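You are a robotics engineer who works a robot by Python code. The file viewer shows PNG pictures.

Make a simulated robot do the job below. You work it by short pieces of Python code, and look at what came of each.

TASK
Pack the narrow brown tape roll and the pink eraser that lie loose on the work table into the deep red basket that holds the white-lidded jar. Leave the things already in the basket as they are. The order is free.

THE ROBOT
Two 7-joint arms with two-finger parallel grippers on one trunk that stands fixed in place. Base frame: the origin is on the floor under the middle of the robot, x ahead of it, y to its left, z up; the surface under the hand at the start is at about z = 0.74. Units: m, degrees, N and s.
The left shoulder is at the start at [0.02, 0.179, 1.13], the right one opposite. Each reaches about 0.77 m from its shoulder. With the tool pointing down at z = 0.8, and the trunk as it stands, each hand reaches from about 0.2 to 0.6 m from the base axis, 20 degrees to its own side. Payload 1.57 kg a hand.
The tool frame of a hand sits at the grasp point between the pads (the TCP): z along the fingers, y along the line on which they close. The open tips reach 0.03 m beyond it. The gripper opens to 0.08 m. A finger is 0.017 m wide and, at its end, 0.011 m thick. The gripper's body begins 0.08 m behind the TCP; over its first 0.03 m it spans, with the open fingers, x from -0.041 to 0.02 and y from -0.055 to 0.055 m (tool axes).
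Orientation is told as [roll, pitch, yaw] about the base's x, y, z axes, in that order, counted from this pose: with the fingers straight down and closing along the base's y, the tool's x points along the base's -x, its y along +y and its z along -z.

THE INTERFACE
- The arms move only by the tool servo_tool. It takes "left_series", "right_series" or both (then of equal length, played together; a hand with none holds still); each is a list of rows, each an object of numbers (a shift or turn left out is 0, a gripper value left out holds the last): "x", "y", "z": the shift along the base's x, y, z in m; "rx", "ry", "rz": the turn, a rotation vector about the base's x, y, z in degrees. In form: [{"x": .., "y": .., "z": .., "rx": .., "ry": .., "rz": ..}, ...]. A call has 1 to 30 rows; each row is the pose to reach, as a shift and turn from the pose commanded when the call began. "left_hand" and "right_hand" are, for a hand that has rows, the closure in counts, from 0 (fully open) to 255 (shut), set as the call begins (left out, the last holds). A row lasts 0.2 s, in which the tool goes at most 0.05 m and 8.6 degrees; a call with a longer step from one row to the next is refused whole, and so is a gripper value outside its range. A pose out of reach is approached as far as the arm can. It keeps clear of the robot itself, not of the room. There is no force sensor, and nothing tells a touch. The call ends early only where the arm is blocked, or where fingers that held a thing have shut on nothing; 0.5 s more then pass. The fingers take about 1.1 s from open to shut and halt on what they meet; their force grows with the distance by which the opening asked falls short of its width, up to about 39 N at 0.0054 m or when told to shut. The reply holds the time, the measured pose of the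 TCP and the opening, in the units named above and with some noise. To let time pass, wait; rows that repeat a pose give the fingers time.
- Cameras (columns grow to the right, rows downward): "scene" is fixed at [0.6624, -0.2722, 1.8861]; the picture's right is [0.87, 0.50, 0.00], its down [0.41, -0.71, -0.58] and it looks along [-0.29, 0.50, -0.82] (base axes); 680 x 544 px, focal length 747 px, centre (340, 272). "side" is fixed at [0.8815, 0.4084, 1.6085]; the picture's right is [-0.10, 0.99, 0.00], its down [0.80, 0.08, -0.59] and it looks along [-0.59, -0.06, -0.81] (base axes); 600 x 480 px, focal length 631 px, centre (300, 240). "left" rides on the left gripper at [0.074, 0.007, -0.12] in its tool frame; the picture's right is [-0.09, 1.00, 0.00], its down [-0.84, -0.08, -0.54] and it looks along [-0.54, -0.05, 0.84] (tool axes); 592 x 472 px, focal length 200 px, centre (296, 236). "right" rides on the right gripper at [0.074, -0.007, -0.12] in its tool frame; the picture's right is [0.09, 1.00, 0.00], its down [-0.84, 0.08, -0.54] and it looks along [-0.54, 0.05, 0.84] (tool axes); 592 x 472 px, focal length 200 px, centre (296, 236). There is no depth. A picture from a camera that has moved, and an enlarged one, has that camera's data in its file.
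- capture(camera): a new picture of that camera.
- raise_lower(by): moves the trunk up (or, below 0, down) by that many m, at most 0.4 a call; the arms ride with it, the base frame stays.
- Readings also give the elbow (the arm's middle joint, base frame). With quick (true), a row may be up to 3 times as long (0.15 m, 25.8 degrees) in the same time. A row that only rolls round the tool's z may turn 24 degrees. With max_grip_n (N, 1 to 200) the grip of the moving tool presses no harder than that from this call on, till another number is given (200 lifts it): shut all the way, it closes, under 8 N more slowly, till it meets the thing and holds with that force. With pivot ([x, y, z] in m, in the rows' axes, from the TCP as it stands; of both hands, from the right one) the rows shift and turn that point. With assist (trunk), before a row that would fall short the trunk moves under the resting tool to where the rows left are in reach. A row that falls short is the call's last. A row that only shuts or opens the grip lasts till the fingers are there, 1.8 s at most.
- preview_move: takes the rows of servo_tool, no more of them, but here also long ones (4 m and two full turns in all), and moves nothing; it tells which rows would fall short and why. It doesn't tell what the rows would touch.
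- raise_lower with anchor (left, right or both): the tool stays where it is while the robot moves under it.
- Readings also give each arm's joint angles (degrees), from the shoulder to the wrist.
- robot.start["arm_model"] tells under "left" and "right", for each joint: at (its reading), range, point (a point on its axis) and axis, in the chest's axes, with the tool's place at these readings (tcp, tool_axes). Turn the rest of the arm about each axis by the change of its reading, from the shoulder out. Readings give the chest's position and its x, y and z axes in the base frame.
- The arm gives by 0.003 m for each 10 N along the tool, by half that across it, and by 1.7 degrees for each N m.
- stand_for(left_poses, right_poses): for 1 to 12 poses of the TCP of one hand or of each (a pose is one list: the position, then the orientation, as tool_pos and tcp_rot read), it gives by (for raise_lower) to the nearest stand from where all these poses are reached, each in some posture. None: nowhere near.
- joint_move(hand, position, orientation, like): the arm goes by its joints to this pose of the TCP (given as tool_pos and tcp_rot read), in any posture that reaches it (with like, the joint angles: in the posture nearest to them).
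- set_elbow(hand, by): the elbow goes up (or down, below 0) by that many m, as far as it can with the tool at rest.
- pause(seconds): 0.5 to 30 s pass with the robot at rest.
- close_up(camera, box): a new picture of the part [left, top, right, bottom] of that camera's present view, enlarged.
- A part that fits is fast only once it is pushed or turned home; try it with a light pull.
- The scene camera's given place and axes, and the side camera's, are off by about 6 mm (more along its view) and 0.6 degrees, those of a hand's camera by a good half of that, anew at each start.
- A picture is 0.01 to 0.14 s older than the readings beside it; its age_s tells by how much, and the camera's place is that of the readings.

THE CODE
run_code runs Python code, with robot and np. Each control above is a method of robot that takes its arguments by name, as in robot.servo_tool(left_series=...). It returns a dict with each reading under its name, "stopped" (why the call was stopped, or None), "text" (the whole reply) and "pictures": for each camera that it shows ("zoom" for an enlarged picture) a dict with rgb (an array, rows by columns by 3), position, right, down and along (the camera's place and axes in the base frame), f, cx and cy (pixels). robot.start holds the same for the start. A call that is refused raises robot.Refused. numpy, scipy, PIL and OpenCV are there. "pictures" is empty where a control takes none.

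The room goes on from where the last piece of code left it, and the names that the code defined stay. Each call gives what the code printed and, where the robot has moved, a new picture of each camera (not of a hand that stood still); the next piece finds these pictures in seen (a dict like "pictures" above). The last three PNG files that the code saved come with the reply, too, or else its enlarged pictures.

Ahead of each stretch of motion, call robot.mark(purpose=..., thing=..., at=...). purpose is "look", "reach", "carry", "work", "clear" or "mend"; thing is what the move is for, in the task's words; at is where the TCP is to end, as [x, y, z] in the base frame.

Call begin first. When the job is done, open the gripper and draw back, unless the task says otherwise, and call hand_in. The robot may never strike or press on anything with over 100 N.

Request:
begin()

```text
The code runs in /workdir/runs/start0.
time_s: 0.0
left_tool_pos: [0.3515, 0.4374, 1.0711]
left_tcp_rot: [0.0, 0.0, 0.1]
left_grip_width: 0.08
left_joint angles: [-17.2, 114.6, 22.5, 86.7, 113.2, -94.8, 6.3]
left_elbow: [0.0863, 0.4385, 1.2492]
right_tool_pos: [0.3939, 0.0744, 1.0705]
right_tcp_rot: [0.1, 0.0, -0.1]
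right_grip_width: 0.0798
right_joint angles: [101.8, 2.9, -75.4, 76.0, -81.8, 107.4, -104.1]
right_elbow: [0.3038, -0.1685, 1.1966]
trunk travel left (down, up): [-0.183, 0.387]
chest position: [-0.0001, -0.0002, 1.13]
chest axes: [[1.0, 0.0, 0.0], [0.0, 1.0, 0.0], [0.0, 0.0, 1.0]]
at 0 s; pictures: scene, right, left, side
```

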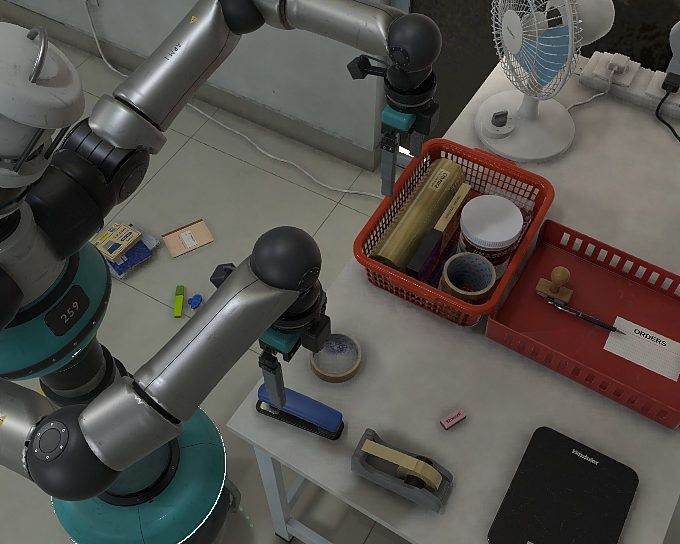

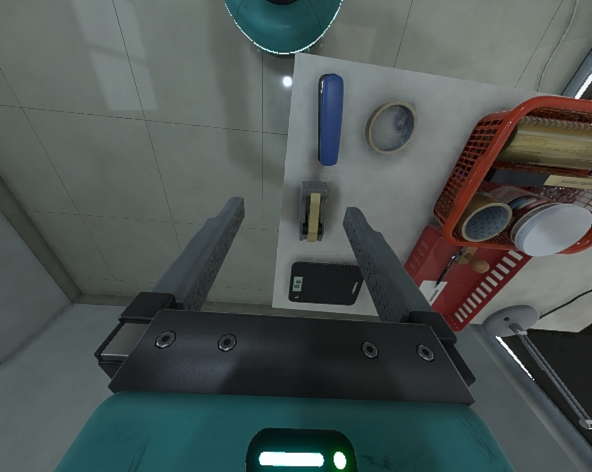

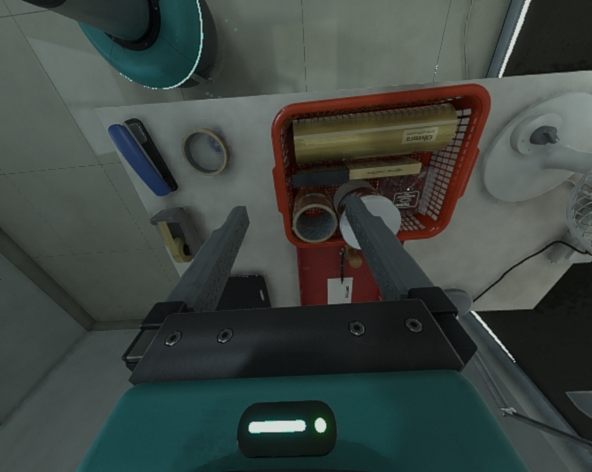

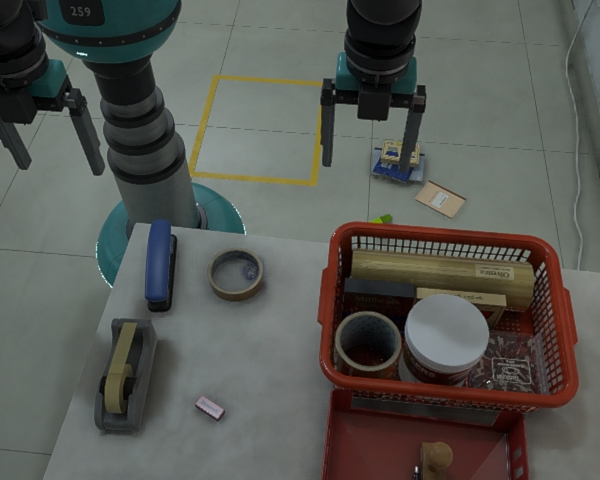

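```python
from PIL import Image
print(robot.start.keys())
for k,v in robot.start['pictures'].items():
    print(k,{a:(b if a!='rgb' else b.shape) for a,b in v.items()})
print(robot.start['arm_model'])
def save(p,name): Image.fromarray(p['rgb']).save(name)
z1=robot.close_up(camera='side',box=[310,210,590,420])['pictures']
print(z1.keys())
z1=z1['zoom']; print({a:(b if a!='rgb' else b.shape) for a,b in z1.items()})
z2=robot.close_up(camera='scene',box=[340,125,570,335])['pictures']['zoom']
z3=robot.close_up(camera='left',box=[260,70,500,260])['pictures']['zoom']
save(z1,'a.png');save(z2,'b.png');save(z3,'c.png')
```

```text
dict_keys(['stopped', 'text', 'time_s', 'left_tool_pos', 'left_tcp_rot', 'left_grip_width', 'left_joint angles', 'left_elbow', 'right_tool_pos', 'right_tcp_rot', 'right_grip_width', 'right_joint angles', 'right_elbow', 'trunk travel left (down, up)', 'chest position', 'chest axes', 'pictures', 'arm_model'])
scene {'position': array([ 0.6624, -0.2722,  1.8861]), 'right': array([0.8664, 0.4993, 0.    ]), 'down': array([ 0.4074, -0.7069, -0.5781]), 'along': array([-0.2887,  0.5009, -0.8159]), 'f': 747.3, 'cx': 340.0, 'cy': 272.0, 'age_s': 0.123, 'rgb': (544, 680, 3)}
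right {'position': array([0.3192, 0.0672, 1.1918]), 'right': array([-9.120e-02,  9.959e-01, -6.000e-04]), 'down': array([0.8379, 0.0771, 0.5403]), 'along': array([ 0.5382,  0.0488, -0.8415]), 'f': 200.5, 'cx': 296.0, 'cy': 236.0, 'age_s': 0.106, 'rgb': (472, 592, 3)}
left {'position': array([0.2787, 0.4431, 1.1923]), 'right': array([ 0.0903,  0.996 , -0.0011]), 'down': array([ 0.8368, -0.0753,  0.5424]), 'along': array([ 0.54  , -0.0499, -0.8402]), 'f': 200.5, 'cx': 296.0, 'cy': 236.0, 'age_s': 0.104, 'rgb': (472, 592, 3)}
side {'position': array([0.8815, 0.4084, 1.6085]), 'right': array([-0.1014,  0.9948,  0.    ]), 'down': array([ 0.8042,  0.082 , -0.5887]), 'along': array([-0.5857, -0.0597, -0.8083]), 'f': 631.4, 'cx': 300.0, 'cy': 240.0, 'age_s': 0.101, 'rgb': (480, 600, 3)}
{'left': {'at': [-17.15, 114.59, 22.54, 86.73, 113.24, -94.76, 6.25], 'range': [[-66.0, 170.0], [-23.0, 147.0], [-147.0, 147.0], [2.0, 144.0], [-164.0, 164.0], [-115.0, 115.0], [-172.0, 172.0]], 'point': [[0.02, 0.1132, 0.0], [0.02, 0.1792, 0.0], [0.0307, 0.2587, 0.0347], [0.0836, 0.4395, 0.1175], [0.1707, 0.4562, 0.1358], [0.3518, 0.4366, 0.151], [0.3518, 0.4366, 0.096]], 'axis': [[0.0, -1.0, 0.0], [0.9555, 0.0, -0.2949], [-0.1227, -0.9093, -0.3976], [0.1186, 0.3843, -0.9155], [-0.9907, 0.1074, -0.0832], [-0.1078, -0.9942, -0.0003], [-0.0003, -0.0002, 1.0]], 'slides': [False, False, False, False, False, False, False], 'tcp': [0.3519, 0.4366, -0.059], 'tool_axes': [[-1.0, -0.0011, -0.0003], [-0.0011, 1.0, 0.0002], [0.0003, 0.0002, -1.0]]}, 'right': {'at': [101.85, 2.95, -75.38, 76.04, -81.76, 107.42, -104.1], 'range': [[-66.0, 170.0], [-23.0, 147.0], [-147.0, 147.0], [2.0, 144.0], [-164.0, 164.0], [-115.0, 115.0], [-172.0, 172.0]], 'point': [[0.02, -0.1132, 0.0], [0.02, -0.1792, 0.0], [0.1054, -0.1837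, 0.0179], [0.3045, -0.1668, 0.067], [0.3514, -0.0952, 0.0966], [0.394, 0.0739, 0.1513], [0.394, 0.0739, 0.0963]], 'axis': [[0.0, -1.0, 0.0], [0.2053, 0.0, -0.9787], [0.9774, -0.0514, 0.2051], [-0.2114, -0.2521, 0.9443], [0.2327, 0.9254, 0.2991], [-0.9698, 0.2439, -0.0001], [0.0001, -0.0002, -1.0]], 'slides': [False, False, False, False, False, False, False], 'tcp': [0.394, 0.0739, -0.0587], 'tool_axes': [[-1.0, 0.0003, -0.0001], [0.0003, 1.0, -0.0002], [0.0001, -0.0002, -1.0]]}}
dict_keys(['zoom'])
{'position': array([0.8815, 0.4084, 1.6085]), 'right': array([-0.1014,  0.9948,  0.    ]), 'down': array([ 0.8042,  0.082 , -0.5887]), 'along': array([-0.5857, -0.0597, -0.8083]), 'f': 1352.9, 'cx': -21.4, 'cy': 79.3, 'age_s': 0.101, 'rgb': (480, 600, 3)}
at 0 s; pictures: a.png, b.png, c.png
```

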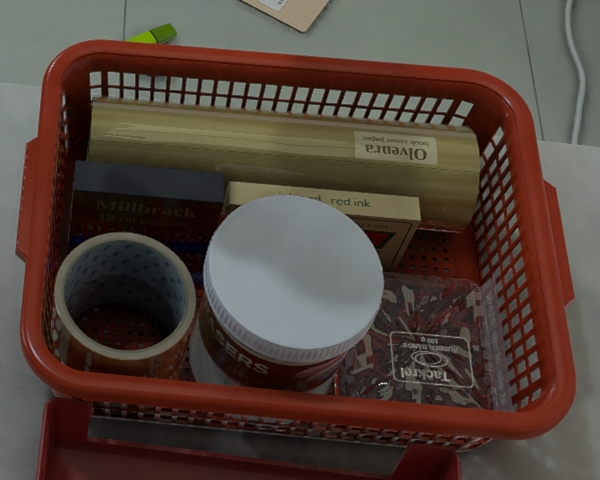

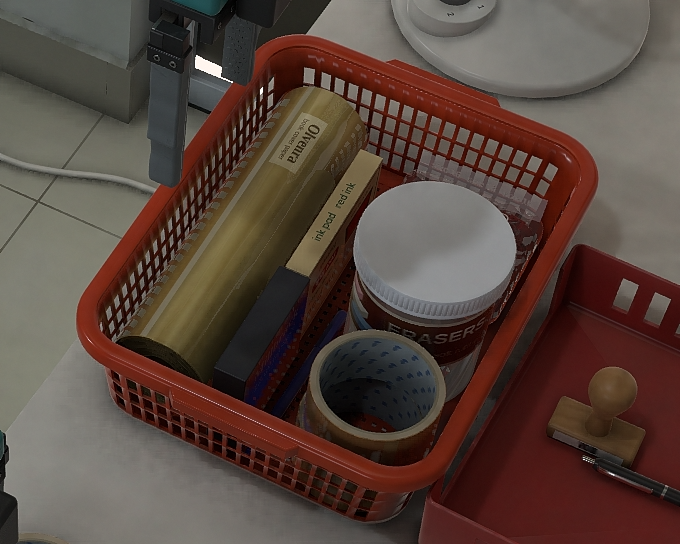

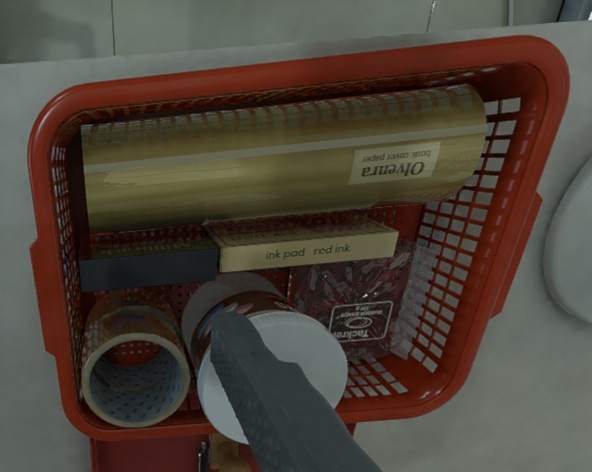

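```python
def ray(p,u,v):
    d=p['along']+p['right']*(u-p['cx'])/p['f']+p['down']*(v-p['cy'])/p['f']
    return np.array(p['position']),d/np.linalg.norm(d)
def onz(p,u,v,z):
    o,d=ray(p,u,v); return o+d*(z-o[2])/d[2]
def proj(p,X):
    X=np.asarray(X)-p['position']; zz=X@p['along']
    return np.stack([p['cx']+p['f']*(X@p['right'])/zz,p['cy']+p['f']*(X@p['down'])/zz],-1)
def tri(*obs):
    A=np.zeros((3,3));b=np.zeros(3);R=[]
    for p,u,v in obs:
        o,d=ray(p,u,v);M=np.eye(3)-np.outer(d,d);A+=M;b+=M@o;R.append((o,M))
    X=np.linalg.solve(A,b)
    return X.round(4),[round(float(np.linalg.norm(M@(X-o))),4) for o,M in R]
def zoom(c,box): return robot.close_up(camera=c,box=box)['pictures']['zoom']
S=robot.start['pictures']
ts=zoom('side',[187,235,287,315]); tc=zoom('scene',[280,312,393,402]); tr=zoom('right',[342,88,442,168]); tl=zoom('left',[155,112,255,192])
es=zoom('side',[160,368,260,448]); ec=zoom('scene',[397,372,510,462])
def cat(ps,name):
    h=max(p['rgb'].shape[0] for p in ps)
    Image.fromarray(np.concatenate([np.pad(p['rgb'],((0,h-p['rgb'].shape[0]),(0,0),(0,0))) for p in ps],1)).save(name)
    print(name,[p['rgb'].shape for p in ps])
cat([ts,tc],'a.png');cat([tr,tl],'b.png');cat([es,ec],'c.png')
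```

```text
a.png [(480, 600, 3), (544, 680, 3)]
b.png [(472, 592, 3), (472, 592, 3)]
c.png [(480, 600, 3), (544, 680, 3)]
at 0 s; pictures: a.png, b.png, c.png
```

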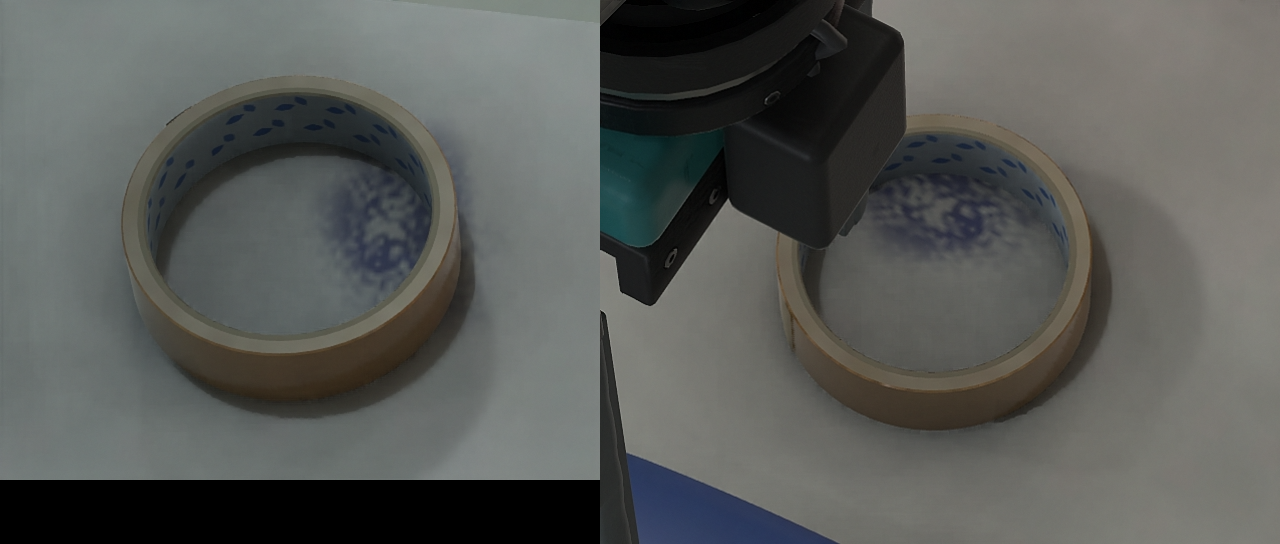

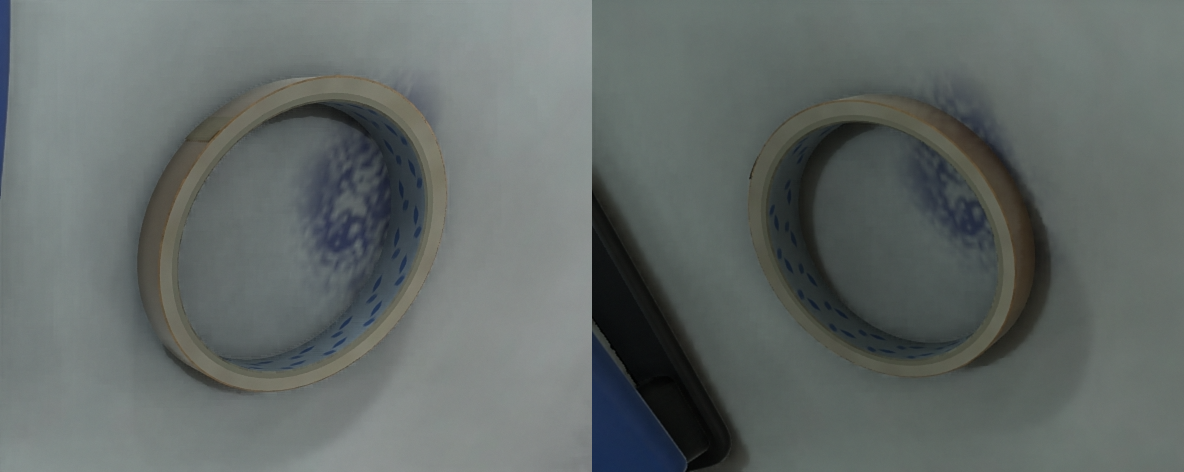

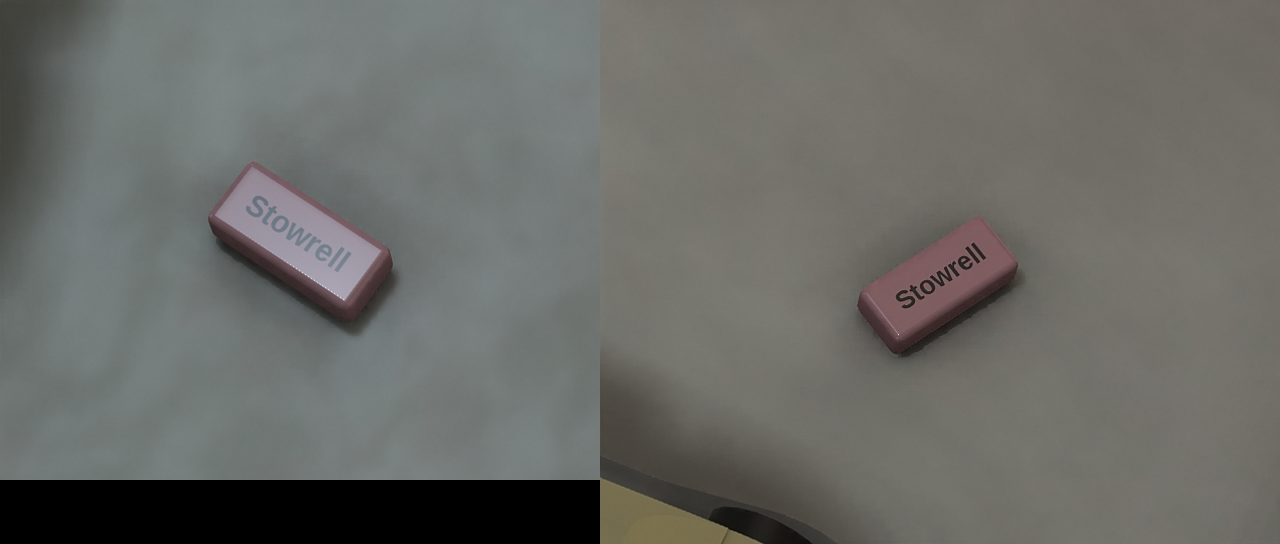

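```python
from scipy.optimize import least_squares
def circ(P):
    P=np.array(P)[:,:2];A=np.c_[2*P,np.ones(len(P))];s=np.linalg.lstsq(A,(P**2).sum(1),rcond=None)[0]
    r=np.sqrt(s[2]+s[0]**2+s[1]**2);return s[:2].round(4),round(r,4),np.std(np.linalg.norm(P-s[:2],axis=1)-r).round(4)
pts={'side':(ts,[(122,220),(290,75),(458,208),(285,353),(170,120),(410,115),(410,307),(170,315)]),
'scene':(tc,[(178,255),(335,113),(492,248),(330,391),(440,148),(440,353),(230,352)]),
'right':(tr,[(158,275),(335,75),(447,180),(270,391),(210,141),(400,315)]),
'left':(tl,[(157,195),(265,98),(423,265),(325,377),(370,160),(205,310)])}
for z in (0.755,0.765,0.775):
    for k,(p,P) in pts.items(): print(z,k,circ([onz(p,u,v,z) for u,v in P]))
print('stain',tri((ts,378,228),(tc,336,212),(tr,349,203),(tl,371,205)))
print('stain hands',tri((tr,349,203),(tl,371,205)))
print('stain fixed',tri((ts,378,228),(tc,336,212)))
for a,b in [((252,164),(261,293)),((212,218),(297,337)),((346,303),(416,262)),((388,250),(379,219))]:
    print(tri((es,*a),(ec,*b)),onz(es,*a,0.752).round(4),onz(ec,*b,0.752).round(4))
bs=zoom('side',[450,290,590,415]); bc=zoom('scene',[440,150,565,270]); bl=zoom('left',[360,140,490,250])
save(bs,'a.png');save(bc,'b.png');save(bl,'c.png')
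```

```text
0.755 side (array([0.3335, 0.2474]), np.float64(0.0449), np.float64(0.0005))
0.755 scene (array([0.3413, 0.2702]), np.float64(0.0449), np.float64(0.0003))
0.755 right (array([0.3376, 0.2557]), np.float64(0.0455), np.float64(0.0003))
0.755 left (array([0.3425, 0.2479]), np.float64(0.0444), np.float64(0.0013))
0.765 side (array([0.3399, 0.2493]), np.float64(0.0444), np.float64(0.0005))
0.765 scene (array([0.3441, 0.2654]), np.float64(0.0445), np.float64(0.0003))
0.765 right (array([0.3372, 0.2514]), np.float64(0.0444), np.float64(0.0003))
0.765 left (array([0.3411, 0.2524]), np.float64(0.0433), np.float64(0.0013))
0.775 side (array([0.3463, 0.2512]), np.float64(0.0439), np.float64(0.0005))
0.775 scene (array([0.3469, 0.2606]), np.float64(0.0442), np.float64(0.0003))
0.775 right (array([0.3367, 0.2471]), np.float64(0.0434), np.float64(0.0003))
0.775 left (array([0.3396, 0.2569]), np.float64(0.0423), np.float64(0.0012))
stain (array([0.3314, 0.2753, 0.7491]), [0.0046, 0.008, 0.0076, 0.0022])
stain hands (array([0.3295, 0.274 , 0.7424]), [0.0042, 0.0042])
stain fixed (array([0.3404, 0.2743, 0.7649]), [0.0023, 0.0023])
(array([0.5541, 0.2387, 0.7726]), [0.0011, 0.0011]) [0.5471 0.2341 0.752 ] [0.5511 0.2487 0.752 ]
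(array([0.5678, 0.2321, 0.7726]), [0.0012, 0.0012]) [0.5612 0.2273 0.752 ] [0.565 0.242 0.752]
(array([0.5858, 0.2665, 0.775 ]), [0.0006, 0.0006]) [0.5782 0.2623 0.752 ] [0.5837 0.2779 0.752 ]
(array([0.572 , 0.2736, 0.7736]), [0.0007, 0.0007]) [0.5647 0.2698 0.752 ] [0.5696 0.2845 0.752 ]
at 0 s; pictures: a.png, b.png, c.png
```

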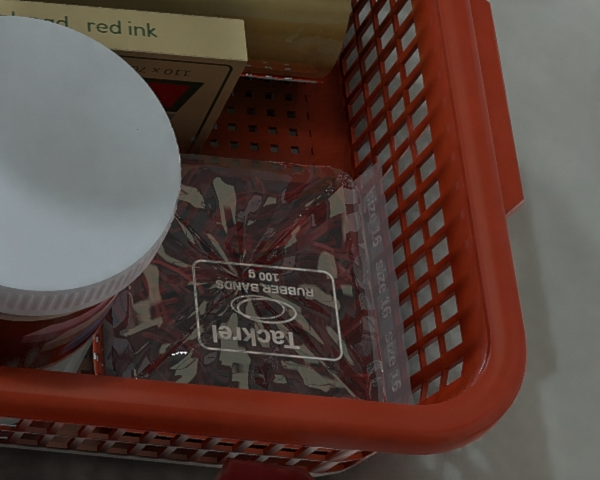

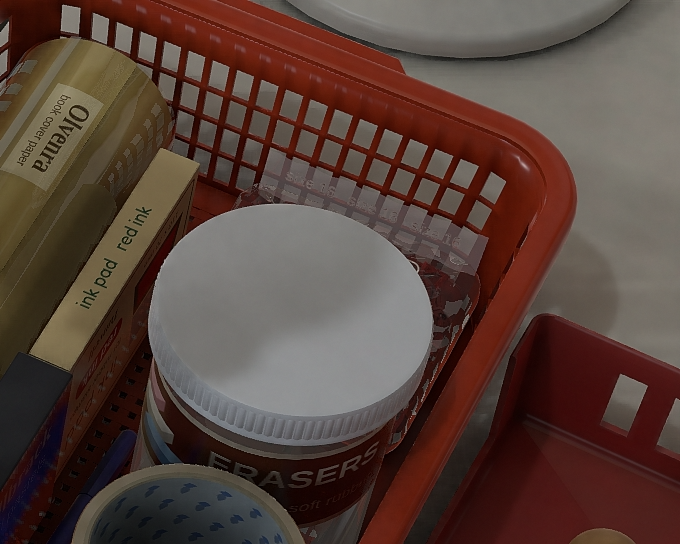

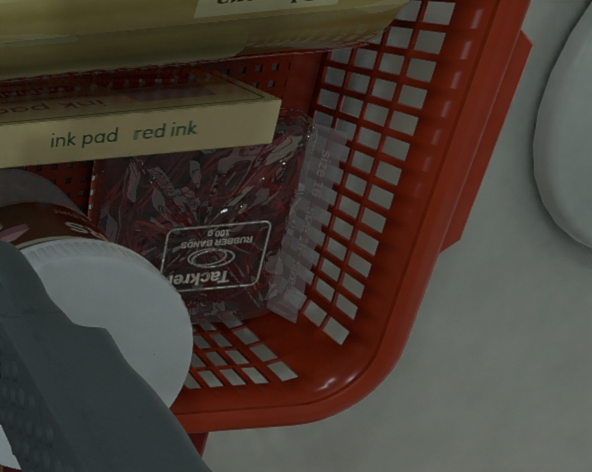

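```python
import cv2
def mosaic(c,box,s=5):
    base=robot.capture(camera=c)['pictures'][c];H,W=base['rgb'].shape[:2]
    w=int(W/s);h=int(H/s)
    l,t,r,b=box
    out=np.zeros(((b-t)*s,(r-l)*s,3),np.uint8)
    P=dict(base);P['f']=base['f']*s;P['cx']=(base['cx']-l)*s;P['cy']=(base['cy']-t)*s
    for y in range(t,b,h-4):
        for x in range(l,r,w-4):
            x0=min(x,W-w);y0=min(y,H-h)
            z=zoom(c,[x0,y0,x0+w,y0+h])
            k=P['f']/z['f']
            M=np.array([[k,0,P['cx']-0.5-k*(z['cx']-0.5)],[0,k,P['cy']-0.5-k*(z['cy']-0.5)]])
            im=cv2.warpAffine(z['rgb'],M,out.shape[1::-1],flags=cv2.INTER_LINEAR,borderMode=cv2.BORDER_REPLICATE)
            m=cv2.warpAffine(np.ones(z['rgb'].shape[:2],np.uint8),M,out.shape[1::-1],flags=cv2.INTER_NEAREST)>0
            out[m]=im[m]
    P['rgb']=out;P['cam']=c
    return P
ms=mosaic('side',[310,210,590,420]); mc=mosaic('scene',[340,125,570,335]); ml=mosaic('left',[260,70,500,260])
save(ms,'a.png');save(mc,'b.png');save(ml,'c.png')
for p in (ms,mc,ml,tl,bl): print(p['position'],p['along'],p['rgb'].shape)
```

```text
[0.8815 0.4084 1.6085] [-0.5857 -0.0597 -0.8083] (1050, 1400, 3)
[ 0.6624 -0.2722  1.8861] [-0.2887  0.5009 -0.8159] (1050, 1150, 3)
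[0.2787 0.4431 1.1923] [ 0.54   -0.0499 -0.8402] (950, 1200, 3)
[0.2787 0.4431 1.1923] [ 0.54   -0.0499 -0.8402] (472, 592, 3)
[0.2787 0.4431 1.1923] [ 0.54   -0.0499 -0.8402] (472, 592, 3)
at 0 s; pictures: a.png, b.png, c.png
```

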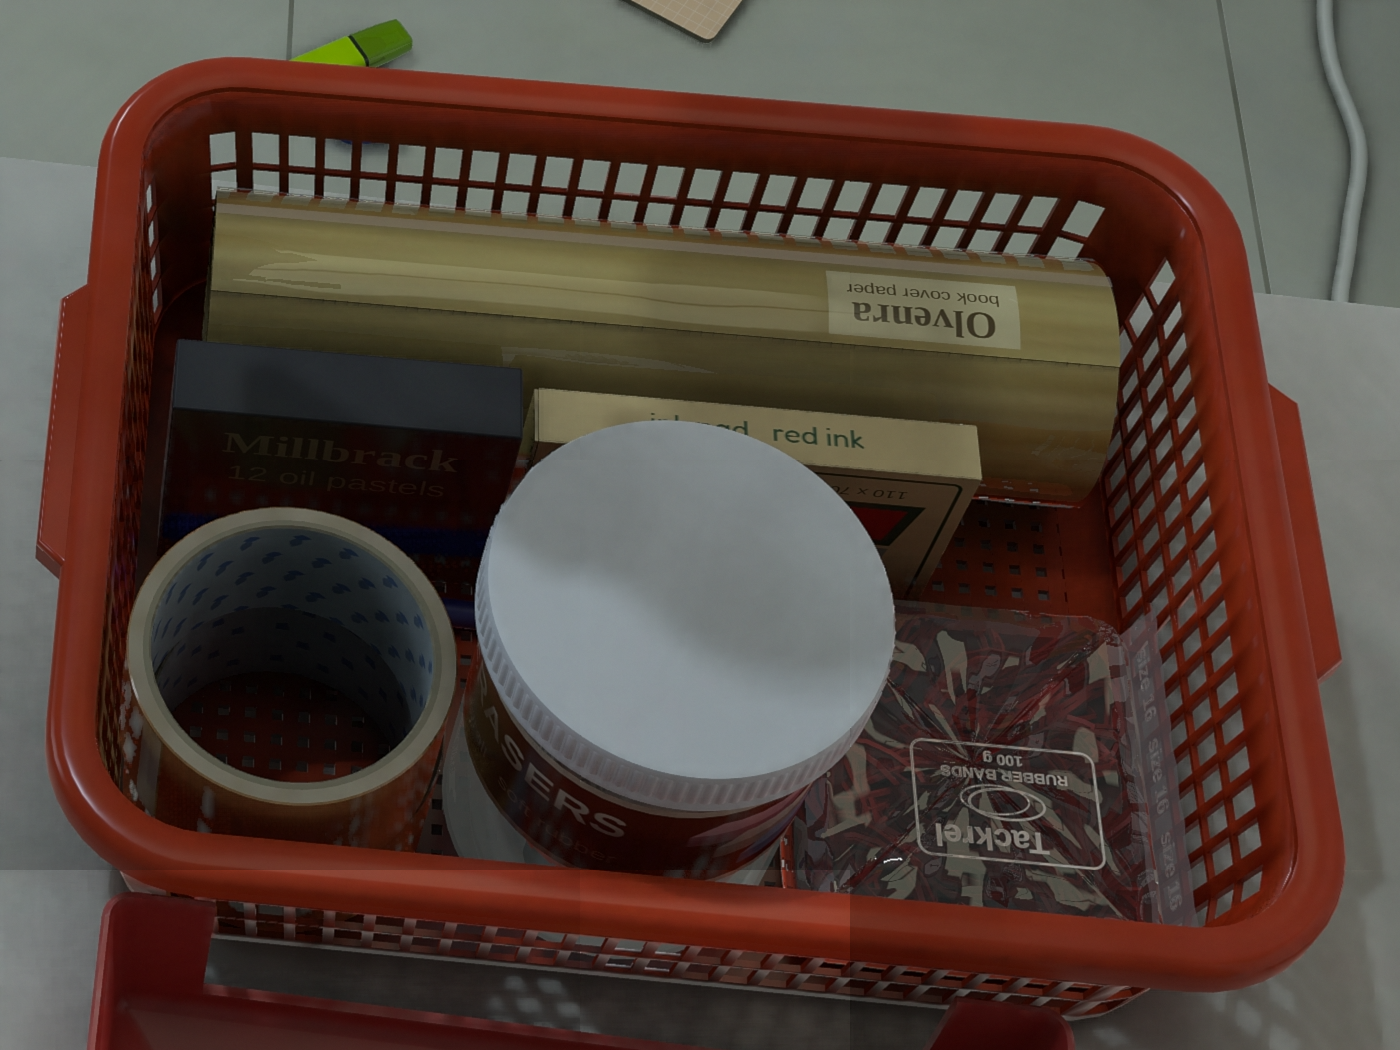

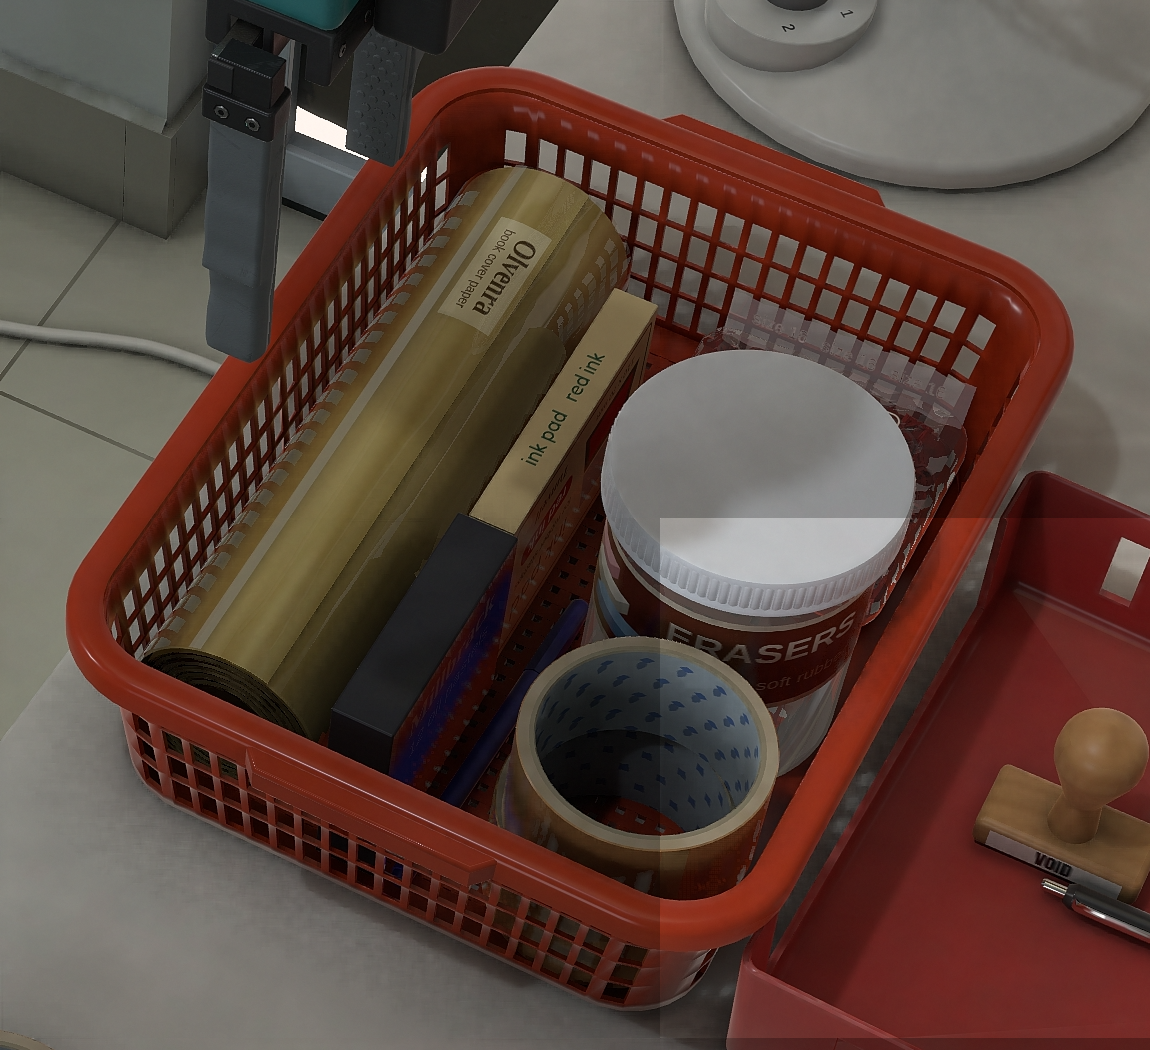

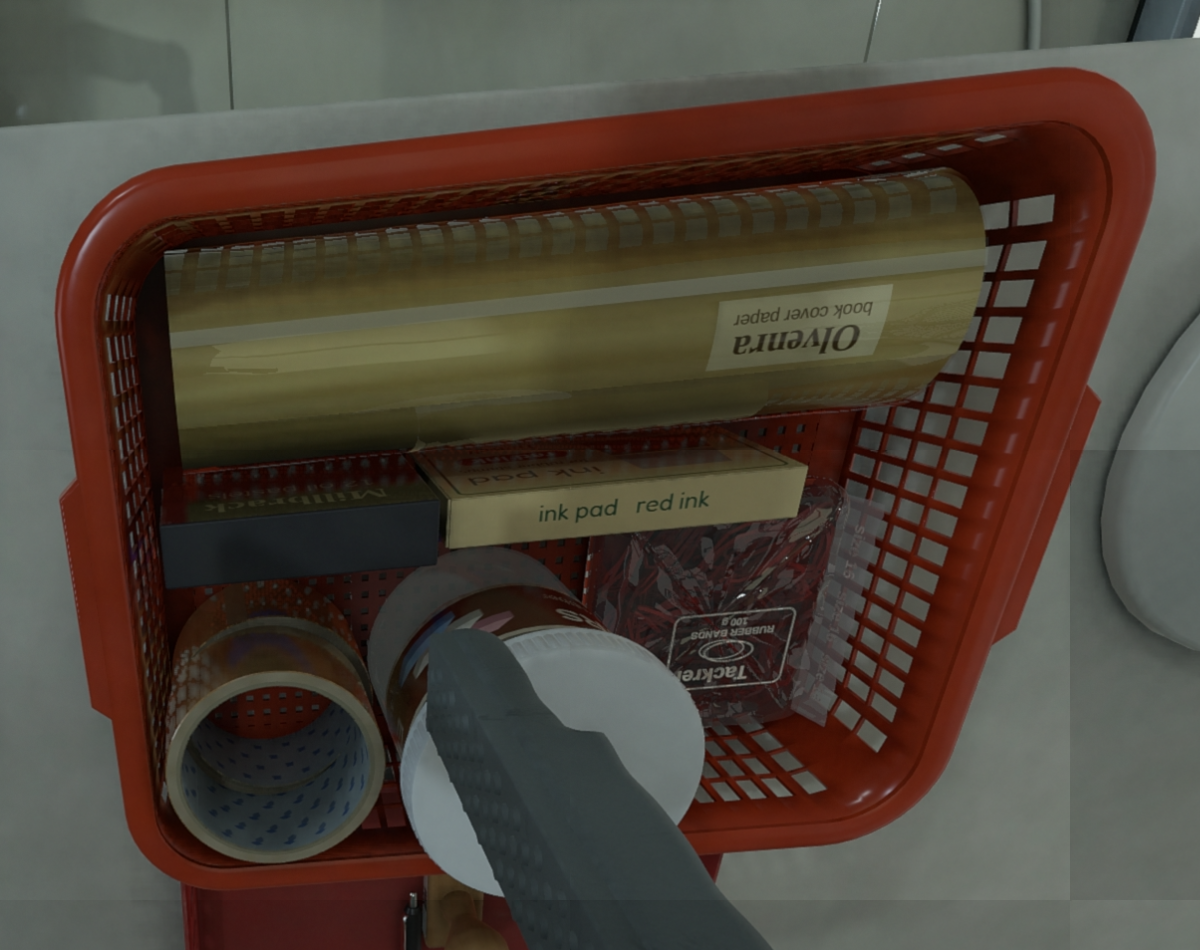

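```python
mr=mosaic('right',[410,85,592,300])
save(mr,'a.png')
fs1=zoom('side',[310,90,435,190]); fs2=zoom('side',[0,95,125,195])
cat([fs1,fs2],'b.png')
fc=zoom('scene',[220,345,356,454]); fr=zoom('right',[270,45,420,165])
cat([fc,fr],'c.png')
```

```text
b.png [(480, 600, 3), (480, 600, 3)]
c.png [(544, 680, 3), (472, 592, 3)]
at 0 s; pictures: a.png, b.png, c.png
```

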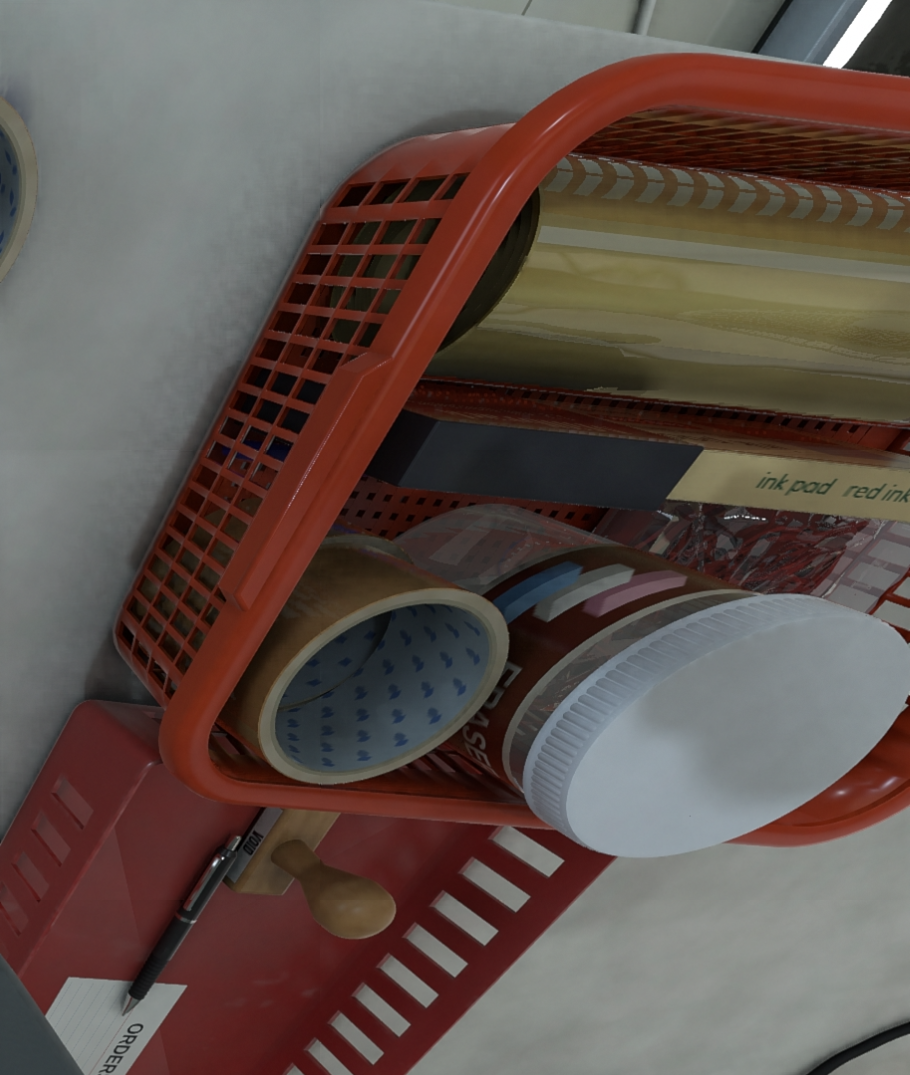

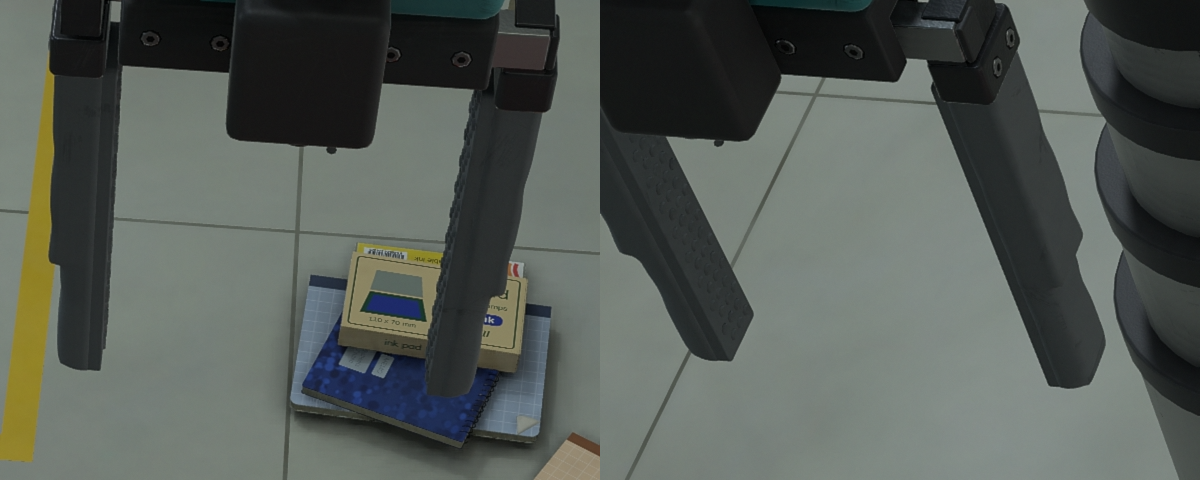

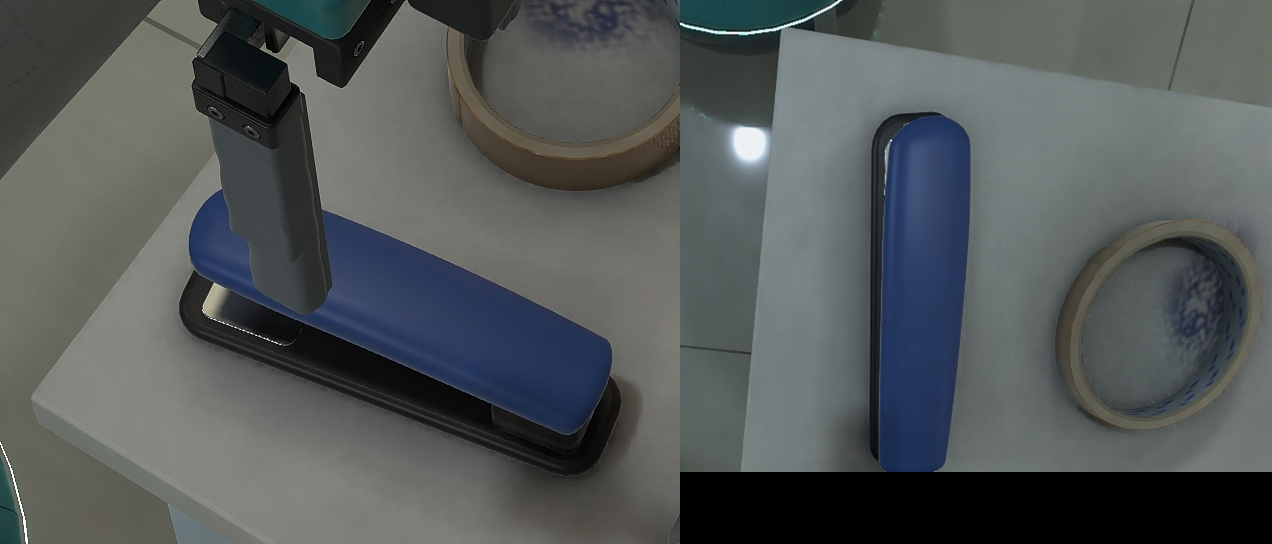

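```python
from scipy.spatial.transform import Rotation as Rot
for p,c in [(ts,'side'),(es,'side'),(bs,'side'),(fs1,'side'),(fs2,'side'),(tc,'scene'),(ec,'scene'),(bc,'scene'),(fc,'scene'),(tr,'right'),(fr,'right'),(tl,'left'),(bl,'left')]: p['cam']=c
F={'L1':[(ms,826,270),(mc,439,311),(ml,719,302)],'L2':[(ms,1017,286),(mc,502,216),(ml,893,284)],
'L3':[(ms,1020,349),(mc,551,239),(ml,873,354)],'L4':[(ms,830,333),(mc,490,336),(ml,706,371)],
'I1':[(ms,538,389),(mc,470,514),(ml,448,499),(mr,704,449)],'I2':[(ms,976,426),(mc,614,289),(ml,807,465)],
'I3':[(ms,981,479),(mc,657,305),(ml,797,516)],'I4':[(mc,515,533),(ml,448,548),(mr,667,498)],
'P1':[(ms,177,340),(mc,331,709),(ml,161,526),(mr,439,419)],'P2':[(ms,521,369),(mc,458,514),(ml,439,500)],
'P3':[(ms,520,437),(mc,516,537),(ml,437,564)],'P4':[(ms,172,407),(mc,394,736),(ml,165,589),(mr,396,486)],
'H1':[(ms,63,298),(mc,247,752),(ml,61,498)],'H2':[(ms,37,544),(mc,470,868),(ml,92,707)],
'H3':[(ms,1298,402),(mc,683,114),(ml,1100,401)],'H4':[(ms,1341,660),(mc,877,192),(ml,1016,630)],
'corner':[(fc,32,399),(fr,102,29)],'bag':[(ms,1003,803),(ml,727,651)],
'stain':[(ts,378,228),(tc,336,212),(tr,349,203),(tl,371,205)],
'E1':[(es,252,164),(ec,261,293)],'E2':[(es,212,218),(ec,297,337)],'E3':[(es,346,303),(ec,416,262)],'E4':[(es,388,250),(ec,379,219)],
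'flap1':[(ms,1150,612),(mc,735,292),(ml,885,503)],'flap2':[(mc,977,388),(ml,825,726)],
}
C={'tape':([0.34,0.251,0.765,0.044],[(p,u,v) for k,(p,P) in pts.items() for u,v in P if (u,v)!=(370,160)]),
'lid':([0.46,0.55,0.88,0.05],[(ms,690,420),(ms,895,620),(ms,710,778),(ms,488,570),(mc,750,350),(mc,914,478),(mc,770,585),(mc,608,455),(ml,704,750),(ml,600,648),(mr,567,800),(mr,640,856),(mr,830,612)]),
'wide':([0.46,0.45,0.84,0.044],[(ms,280,507),(ms,456,660),(ms,300,804),(ms,128,645),(mc,640,636),(mc,778,750),(mc,655,850),(mc,517,735),(ml,275,672),(ml,384,755),(ml,270,863),(ml,166,780),(mr,430,589),(mr,508,640),(mr,330,783),(mr,259,730)])}
L0=np.array(robot.start['left_tool_pos']);R0=np.array(robot.start['right_tool_pos'])
K=[(L0+[0.007,-0.04,-0.03],fs1,101,369),(L0+[0.007,0.04,-0.03],fs1,428,392),(R0+[0,-0.04,-0.03],fs2,142.5,338),(R0+[0.007,0.04,-0.03],fs2,448,386),
(L0+[0,0.04,-0.03],mc,371,158),(L0+[0,-0.049,-0.03],mc,231,354),(R0+[0,-0.049,-0.03],fc,284,304)]
for X,p,u,v in K: print(proj(p,X).round(),u,v)
cams=['scene','side','left','right']
def corr(p,d):
    B=np.c_[p['right'],p['down'],p['along']]
    q=dict(p);q['position']=np.array(p['position'])+B@d[:3];B2=B@Rot.from_rotvec(d[3:]).as_matrix()
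    q['right'],q['down'],q['along']=B2.T;return q
def unpack(x):
    D={c:x[6*i:6*i+6] for i,c in enumerate(cams)};n=24
    X={k:x[n+3*i:n+3*i+3] for i,k in enumerate(F)};n+=3*len(F)
    Cc={k:x[n+4*i:n+4*i+4] for i,k in enumerate(C)}
    return D,X,Cc
def res(x):
    D,X,Cc=unpack(x);r=[];cache={}
    def q(p):
        if id(p) not in cache: cache[id(p)]=corr(p,D[p['cam']])
        return cache[id(p)]
    for c in cams:
        s=1 if c in('scene','side') else 0.55
        r+=list(D[c]/(s*np.array([.004,.004,.008,.007,.007,.007])))
    def e(P,p,u,v,s):
        Q=q(p);return list((proj(Q,P)-[u,v])/p['f']*((P-Q['position'])@Q['along'])/s)
    for k in F:
        for p,u,v in F[k]: r+=e(X[k],p,u,v,0.002 if k.startswith('flap') else 0.0006)
    for P,p,u,v in K: r+=e(P,p,u,v,0.0015)
    for k in C:
        for p,u,v in C[k][1]:
            r.append((np.linalg.norm(onz(q(p),u,v,Cc[k][2])[:2]-Cc[k][:2])-Cc[k][3])/0.0006)
    r.append((X['corner'][2]-X['stain'][2])/0.0007)
    return np.array(r)
x0=np.concatenate([np.zeros(24)]+[tri(*F[k])[0] for k in F]+[C[k][0] for k in C])
sol=least_squares(res,x0,loss='soft_l1',x_scale=0.005)
D,X,Cc=unpack(sol.x)
print(sol.cost,np.abs(sol.fun).max())
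for c in cams: print(c,(D[c][:3]*1000).round(1),np.degrees(D[c][3:]).round(2))
for k in X: print(k,X[k].round(4))
for k in Cc: print(k,Cc[k].round(4))
def cal(p,c=None): return corr(p,D[c or p['cam']])
```

```text
[119. 374.] 101 369
[437. 398.] 428 392
[165. 347.] 142.5 338
[466. 391.] 448 386
[339. 191.] 371 158
[204. 381.] 231 354
[258. 324.] 284 304
46.59993717674805 6.55937815372545
scene [-2.2  3.3  7.3] [-0.24 -0.31  0.05]
side [ 3.  -0.5  4.6] [-0.08  0.04 -0.12]
left [ 1.2  0.8 -1.4] [ 0.17 -0.04  0.09]
right [3.2 0.9 3.9] [-0.09 -0.1  -0.08]
L1 [0.3274 0.6194 0.8193]
L2 [0.327  0.6756 0.8188]
L3 [0.3482 0.6753 0.8175]
L4 [0.3487 0.6197 0.8172]
I1 [0.382  0.5322 0.8267]
I2 [0.3816 0.6574 0.8252]
I3 [0.3992 0.6574 0.8259]
I4 [0.3997 0.5321 0.8275]
P1 [0.38   0.4275 0.8316]
P2 [0.38   0.5265 0.8316]
P3 [0.4029 0.5265 0.8323]
P4 [0.4036 0.4271 0.832 ]
H1 [0.3666 0.3935 0.833 ]
H2 [0.4498 0.3929 0.8301]
H3 [0.368  0.7479 0.8308]
H4 [0.4494 0.7481 0.8304]
corner [0.246  0.0614 0.7412]
bag [0.4743 0.6703 0.7749]
stain [0.3288 0.2748 0.7414]
E1 [0.5454 0.2382 0.7487]
E2 [0.5593 0.2315 0.7488]
E3 [0.5775 0.2666 0.7506]
E4 [0.5634 0.2738 0.7491]
flap1 [0.4119 0.717  0.7818]
flap2 [0.5119 0.7179 0.7827]
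tape [0.3401 0.2534 0.7641 0.0442]
lid [0.4727 0.5632 0.8769 0.0522]
wide [0.481  0.4637 0.8396 0.0441]
at 0 s; pictures: none, as the robot has not moved
```

```python
for P,p,u,v in K: print(proj(cal(p),P).round(),u,v)
for k in F: print(k,[(p['cam'],(proj(cal(p),X[k])-[u,v]).round(0).tolist()) for p,u,v in F[k]])
# rim inner edges
for z in (0.83,0.835,0.84,0.845):
    print(z,'ymax inner', [onz(cal(p),u,v,z)[:2].round(4).tolist() for p,u,v in [(ms,1240,500),(ms,1285,800),(ml,1095,270),(ml,940,700),(mc,700,157),(mc,950,265)]])
    print(z,'xmax inner', [onz(cal(p),u,v,z)[:2].round(4).tolist() for p,u,v in [(ms,900,900),(ms,1150,922),(ml,750,826),(mc,960,540)]])
print('bag',[onz(cal(p),u,v,0.765)[:2].round(4).tolist() for p,u,v in [(ms,900,612),(ms,1110,625),(ms,790,840),(ms,1150,900),(ml,590,600),(ml,835,485),(ml,780,715)]])
fz=zoom('left',[140,180,440,420]);save(fz,'a.png')
for dy in(-0.04,0.04):
    for dx in (-0.0085,0.0085):
        print(dx,dy,proj(cal(fz,'left'),L0+[dx,dy,-0.03]).round(),proj(fz,L0+[dx,dy,-0.03]).round())
```

```text
[106. 370.] 101 369
[426. 394.] 428 392
[144. 339.] 142.5 338
[446. 385.] 448 386
[369. 160.] 371 158
[233. 352.] 231 354
[285. 300.] 284 304
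L1 [('side', [-0.0, 0.0]), ('scene', [-1.0, 0.0]), ('left', [1.0, 1.0])]
L2 [('side', [-1.0, 0.0]), ('scene', [0.0, 0.0]), ('left', [1.0, -0.0])]
L3 [('side', [0.0, -1.0]), ('scene', [1.0, 0.0]), ('left', [-0.0, -0.0])]
L4 [('side', [-0.0, 1.0]), ('scene', [-1.0, -0.0]), ('left', [0.0, 0.0])]
I1 [('side', [0.0, -3.0]), ('scene', [-1.0, -1.0]), ('left', [3.0, 1.0]), ('right', [-3.0, -0.0])]
I2 [('side', [-0.0, 0.0]), ('scene', [0.0, -0.0]), ('left', [0.0, -0.0])]
I3 [('side', [1.0, -1.0]), ('scene', [1.0, 0.0]), ('left', [-1.0, -0.0])]
I4 [('scene', [-1.0, -1.0]), ('left', [1.0, 2.0]), ('right', [-1.0, -1.0])]
P1 [('side', [1.0, -0.0]), ('scene', [1.0, 0.0]), ('left', [-1.0, -0.0]), ('right', [0.0, 0.0])]
P2 [('side', [-0.0, 0.0]), ('scene', [0.0, -1.0]), ('left', [-1.0, -0.0])]
P3 [('side', [1.0, -1.0]), ('scene', [1.0, 0.0]), ('left', [-1.0, -0.0])]
P4 [('side', [-1.0, 1.0]), ('scene', [-1.0, 2.0]), ('left', [1.0, 1.0]), ('right', [1.0, -0.0])]
H1 [('side', [2.0, -10.0]), ('scene', [4.0, 10.0]), ('left', [-1.0, -1.0])]
H2 [('side', [1.0, -2.0]), ('scene', [0.0, 2.0]), ('left', [0.0, 0.0])]
H3 [('side', [-1.0, 2.0]), ('scene', [-1.0, -0.0]), ('left', [1.0, 0.0])]
H4 [('side', [-0.0, -0.0]), ('scene', [1.0, -1.0]), ('left', [-1.0, -1.0])]
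corner [('scene', [-0.0, -2.0]), ('right', [-1.0, 0.0])]
bag [('side', [0.0, -0.0]), ('left', [-0.0, 0.0])]
stain [('side', [3.0, 0.0]), ('scene', [3.0, 1.0]), ('right', [-0.0, 1.0]), ('left', [-3.0, -11.0])]
E1 [('side', [0.0, -0.0]), ('scene', [0.0, 0.0])]
E2 [('side', [0.0, -1.0]), ('scene', [0.0, 1.0])]
E3 [('side', [-1.0, 2.0]), ('scene', [-1.0, -1.0])]
E4 [('side', [-1.0, 2.0]), ('scene', [-1.0, -1.0])]
flap1 [('side', [3.0, -2.0]), ('scene', [-0.0, 1.0]), ('left', [-1.0, 0.0])]
flap2 [('scene', [0.0, -0.0]), ('left', [-0.0, -0.0])]
0.83 ymax inner [[0.4013, 0.7277], [0.4925, 0.7272], [0.3274, 0.731], [0.4775, 0.7292], [0.383, 0.7311], [0.4871, 0.7267]]
0.83 xmax inner [[0.5312, 0.6239], [0.5306, 0.6877], [0.5314, 0.6667], [0.5392, 0.6056]]
0.835 ymax inner [[0.4044, 0.7257], [0.495, 0.7252], [0.3268, 0.7271], [0.4748, 0.7253], [0.3844, 0.7263], [0.4879, 0.7219]]
0.835 xmax inner [[0.5335, 0.6226], [0.5329, 0.6859], [0.528, 0.6636], [0.5398, 0.6014]]
0.84 ymax inner [[0.4075, 0.7236], [0.4975, 0.7231], [0.3261, 0.7231], [0.4721, 0.7214], [0.3857, 0.7215], [0.4887, 0.7171]]
0.84 xmax inner [[0.5357, 0.6212], [0.5351, 0.6841], [0.5245, 0.6606], [0.5404, 0.5972]]
0.845 ymax inner [[0.4105, 0.7216], [0.5, 0.7211], [0.3254, 0.7192], [0.4693, 0.7175], [0.387, 0.7168], [0.4895, 0.7124]]
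0.845 xmax inner [[0.538, 0.6198], [0.5373, 0.6823], [0.521, 0.6575], [0.5409, 0.593]]
bag [[0.4107, 0.6484], [0.4086, 0.7101], [0.4872, 0.612], [0.4949, 0.7116], [0.4487, 0.6106], [0.4076, 0.7057], [0.5141, 0.7073]]
-0.0085 -0.04 [211.  51.] [213.  51.]
0.0085 -0.04 [220.  86.] [221.  86.]
-0.0085 0.04 [403.  34.] [407.  34.]
0.0085 0.04 [402.  71.] [405.  72.]
at 0 s; pictures: a.png
```

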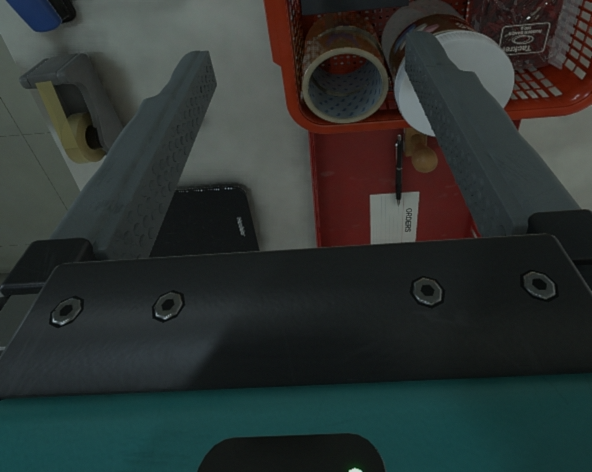

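```python
AM=robot.start['arm_model']['left']
def fk(q,ch=1.13,AM=AM):
    R=np.eye(3);t=np.zeros(3);P=[]
    for i in range(7):
        a=np.array(AM['axis'][i]);a/=np.linalg.norm(a);p=np.array(AM['point'][i])
        P.append(R@p+t+[0,0,ch])
        Ri=Rot.from_rotvec(a*np.radians(q[i]-AM['at'][i])).as_matrix()
        t=R@(p-Ri@p)+t;R=R@Ri
    return R@np.array(AM['tcp'])+t+[0,0,ch],R@np.array(AM['tool_axes']).T,np.array(P)
for e in (2,10,15,20,25,30,40,60,120,144):
    q=list(AM['at']);q[3]=e;_,_,P=fk(q);print(e,np.linalg.norm(P[5]-P[1]).round(4))
Rd=np.diag([-1.,1,-1])
def ori(yaw,tilt,roll=0): return Rot.from_euler('xyz',[roll,-tilt,yaw],degrees=True).as_matrix()@Rd
print(ori(50,30).round(2))
def tape_pose(c,zb,yaw,tilt,side=1,tipgap=0.003):
    R=ori(yaw,tilt);w=np.array([c[0],c[1],zb])+side*0.0411*R[:,1]
    tipz=tipgap+0.0085*np.sin(np.radians(tilt))
    # finger axis passes through the wall's tangent point at height 0.015
    tip=w+[0,0,0.015]+R[:,2]*(0.015-tipz)/np.cos(np.radians(tilt))
    return tip-0.03*R[:,2],R
for yaw in (40,50,60):
    for tilt in (25,30,35,40):
        p,R=tape_pose((0.47,0.667),0.775,yaw,tilt)
        w=p-0.21*R[:,2]-[0.02,0.179,1.13]
        r=robot.stand_for(left_poses=[list(map(float,p))+[0,-tilt,yaw]])
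        print(yaw,tilt,p.round(3),np.linalg.norm(w[:2]).round(3),np.linalg.norm(w).round(3),r['text'][:200])
```

```text
2 0.5609
10 0.5628
15 0.5626
20 0.5614
25 0.559
30 0.5556
40 0.5457
60 0.5134
120 0.3296
144 0.2279
[[-0.56 -0.77  0.32]
 [-0.66  0.64  0.38]
 [-0.5  -0.   -0.87]]
40 25 [0.437 0.693 0.809] 0.575 0.59 by: None
40 30 [0.436 0.692 0.808] 0.557 0.575 by: None
40 35 [0.434 0.691 0.807] 0.541 0.561 by: None
40 40 [0.433 0.69  0.806] 0.525 0.55 by: -0.1
50 25 [0.433 0.687 0.809] 0.566 0.581 by: None
50 30 [0.432 0.685 0.808] 0.548 0.565 by: None
50 35 [0.431 0.684 0.807] 0.531 0.551 by: -0.1
50 40 [0.43  0.683 0.806] 0.514 0.54 by: -0.1
60 25 [0.43  0.68  0.809] 0.56 0.575 by: None
60 30 [0.429 0.678 0.808] 0.542 0.56 by: None
60 35 [0.428 0.677 0.807] 0.525 0.547 by: -0.1
60 40 [0.428 0.676 0.806] 0.51 0.535 by: -0.1
at 0 s; pictures: scene, side
```

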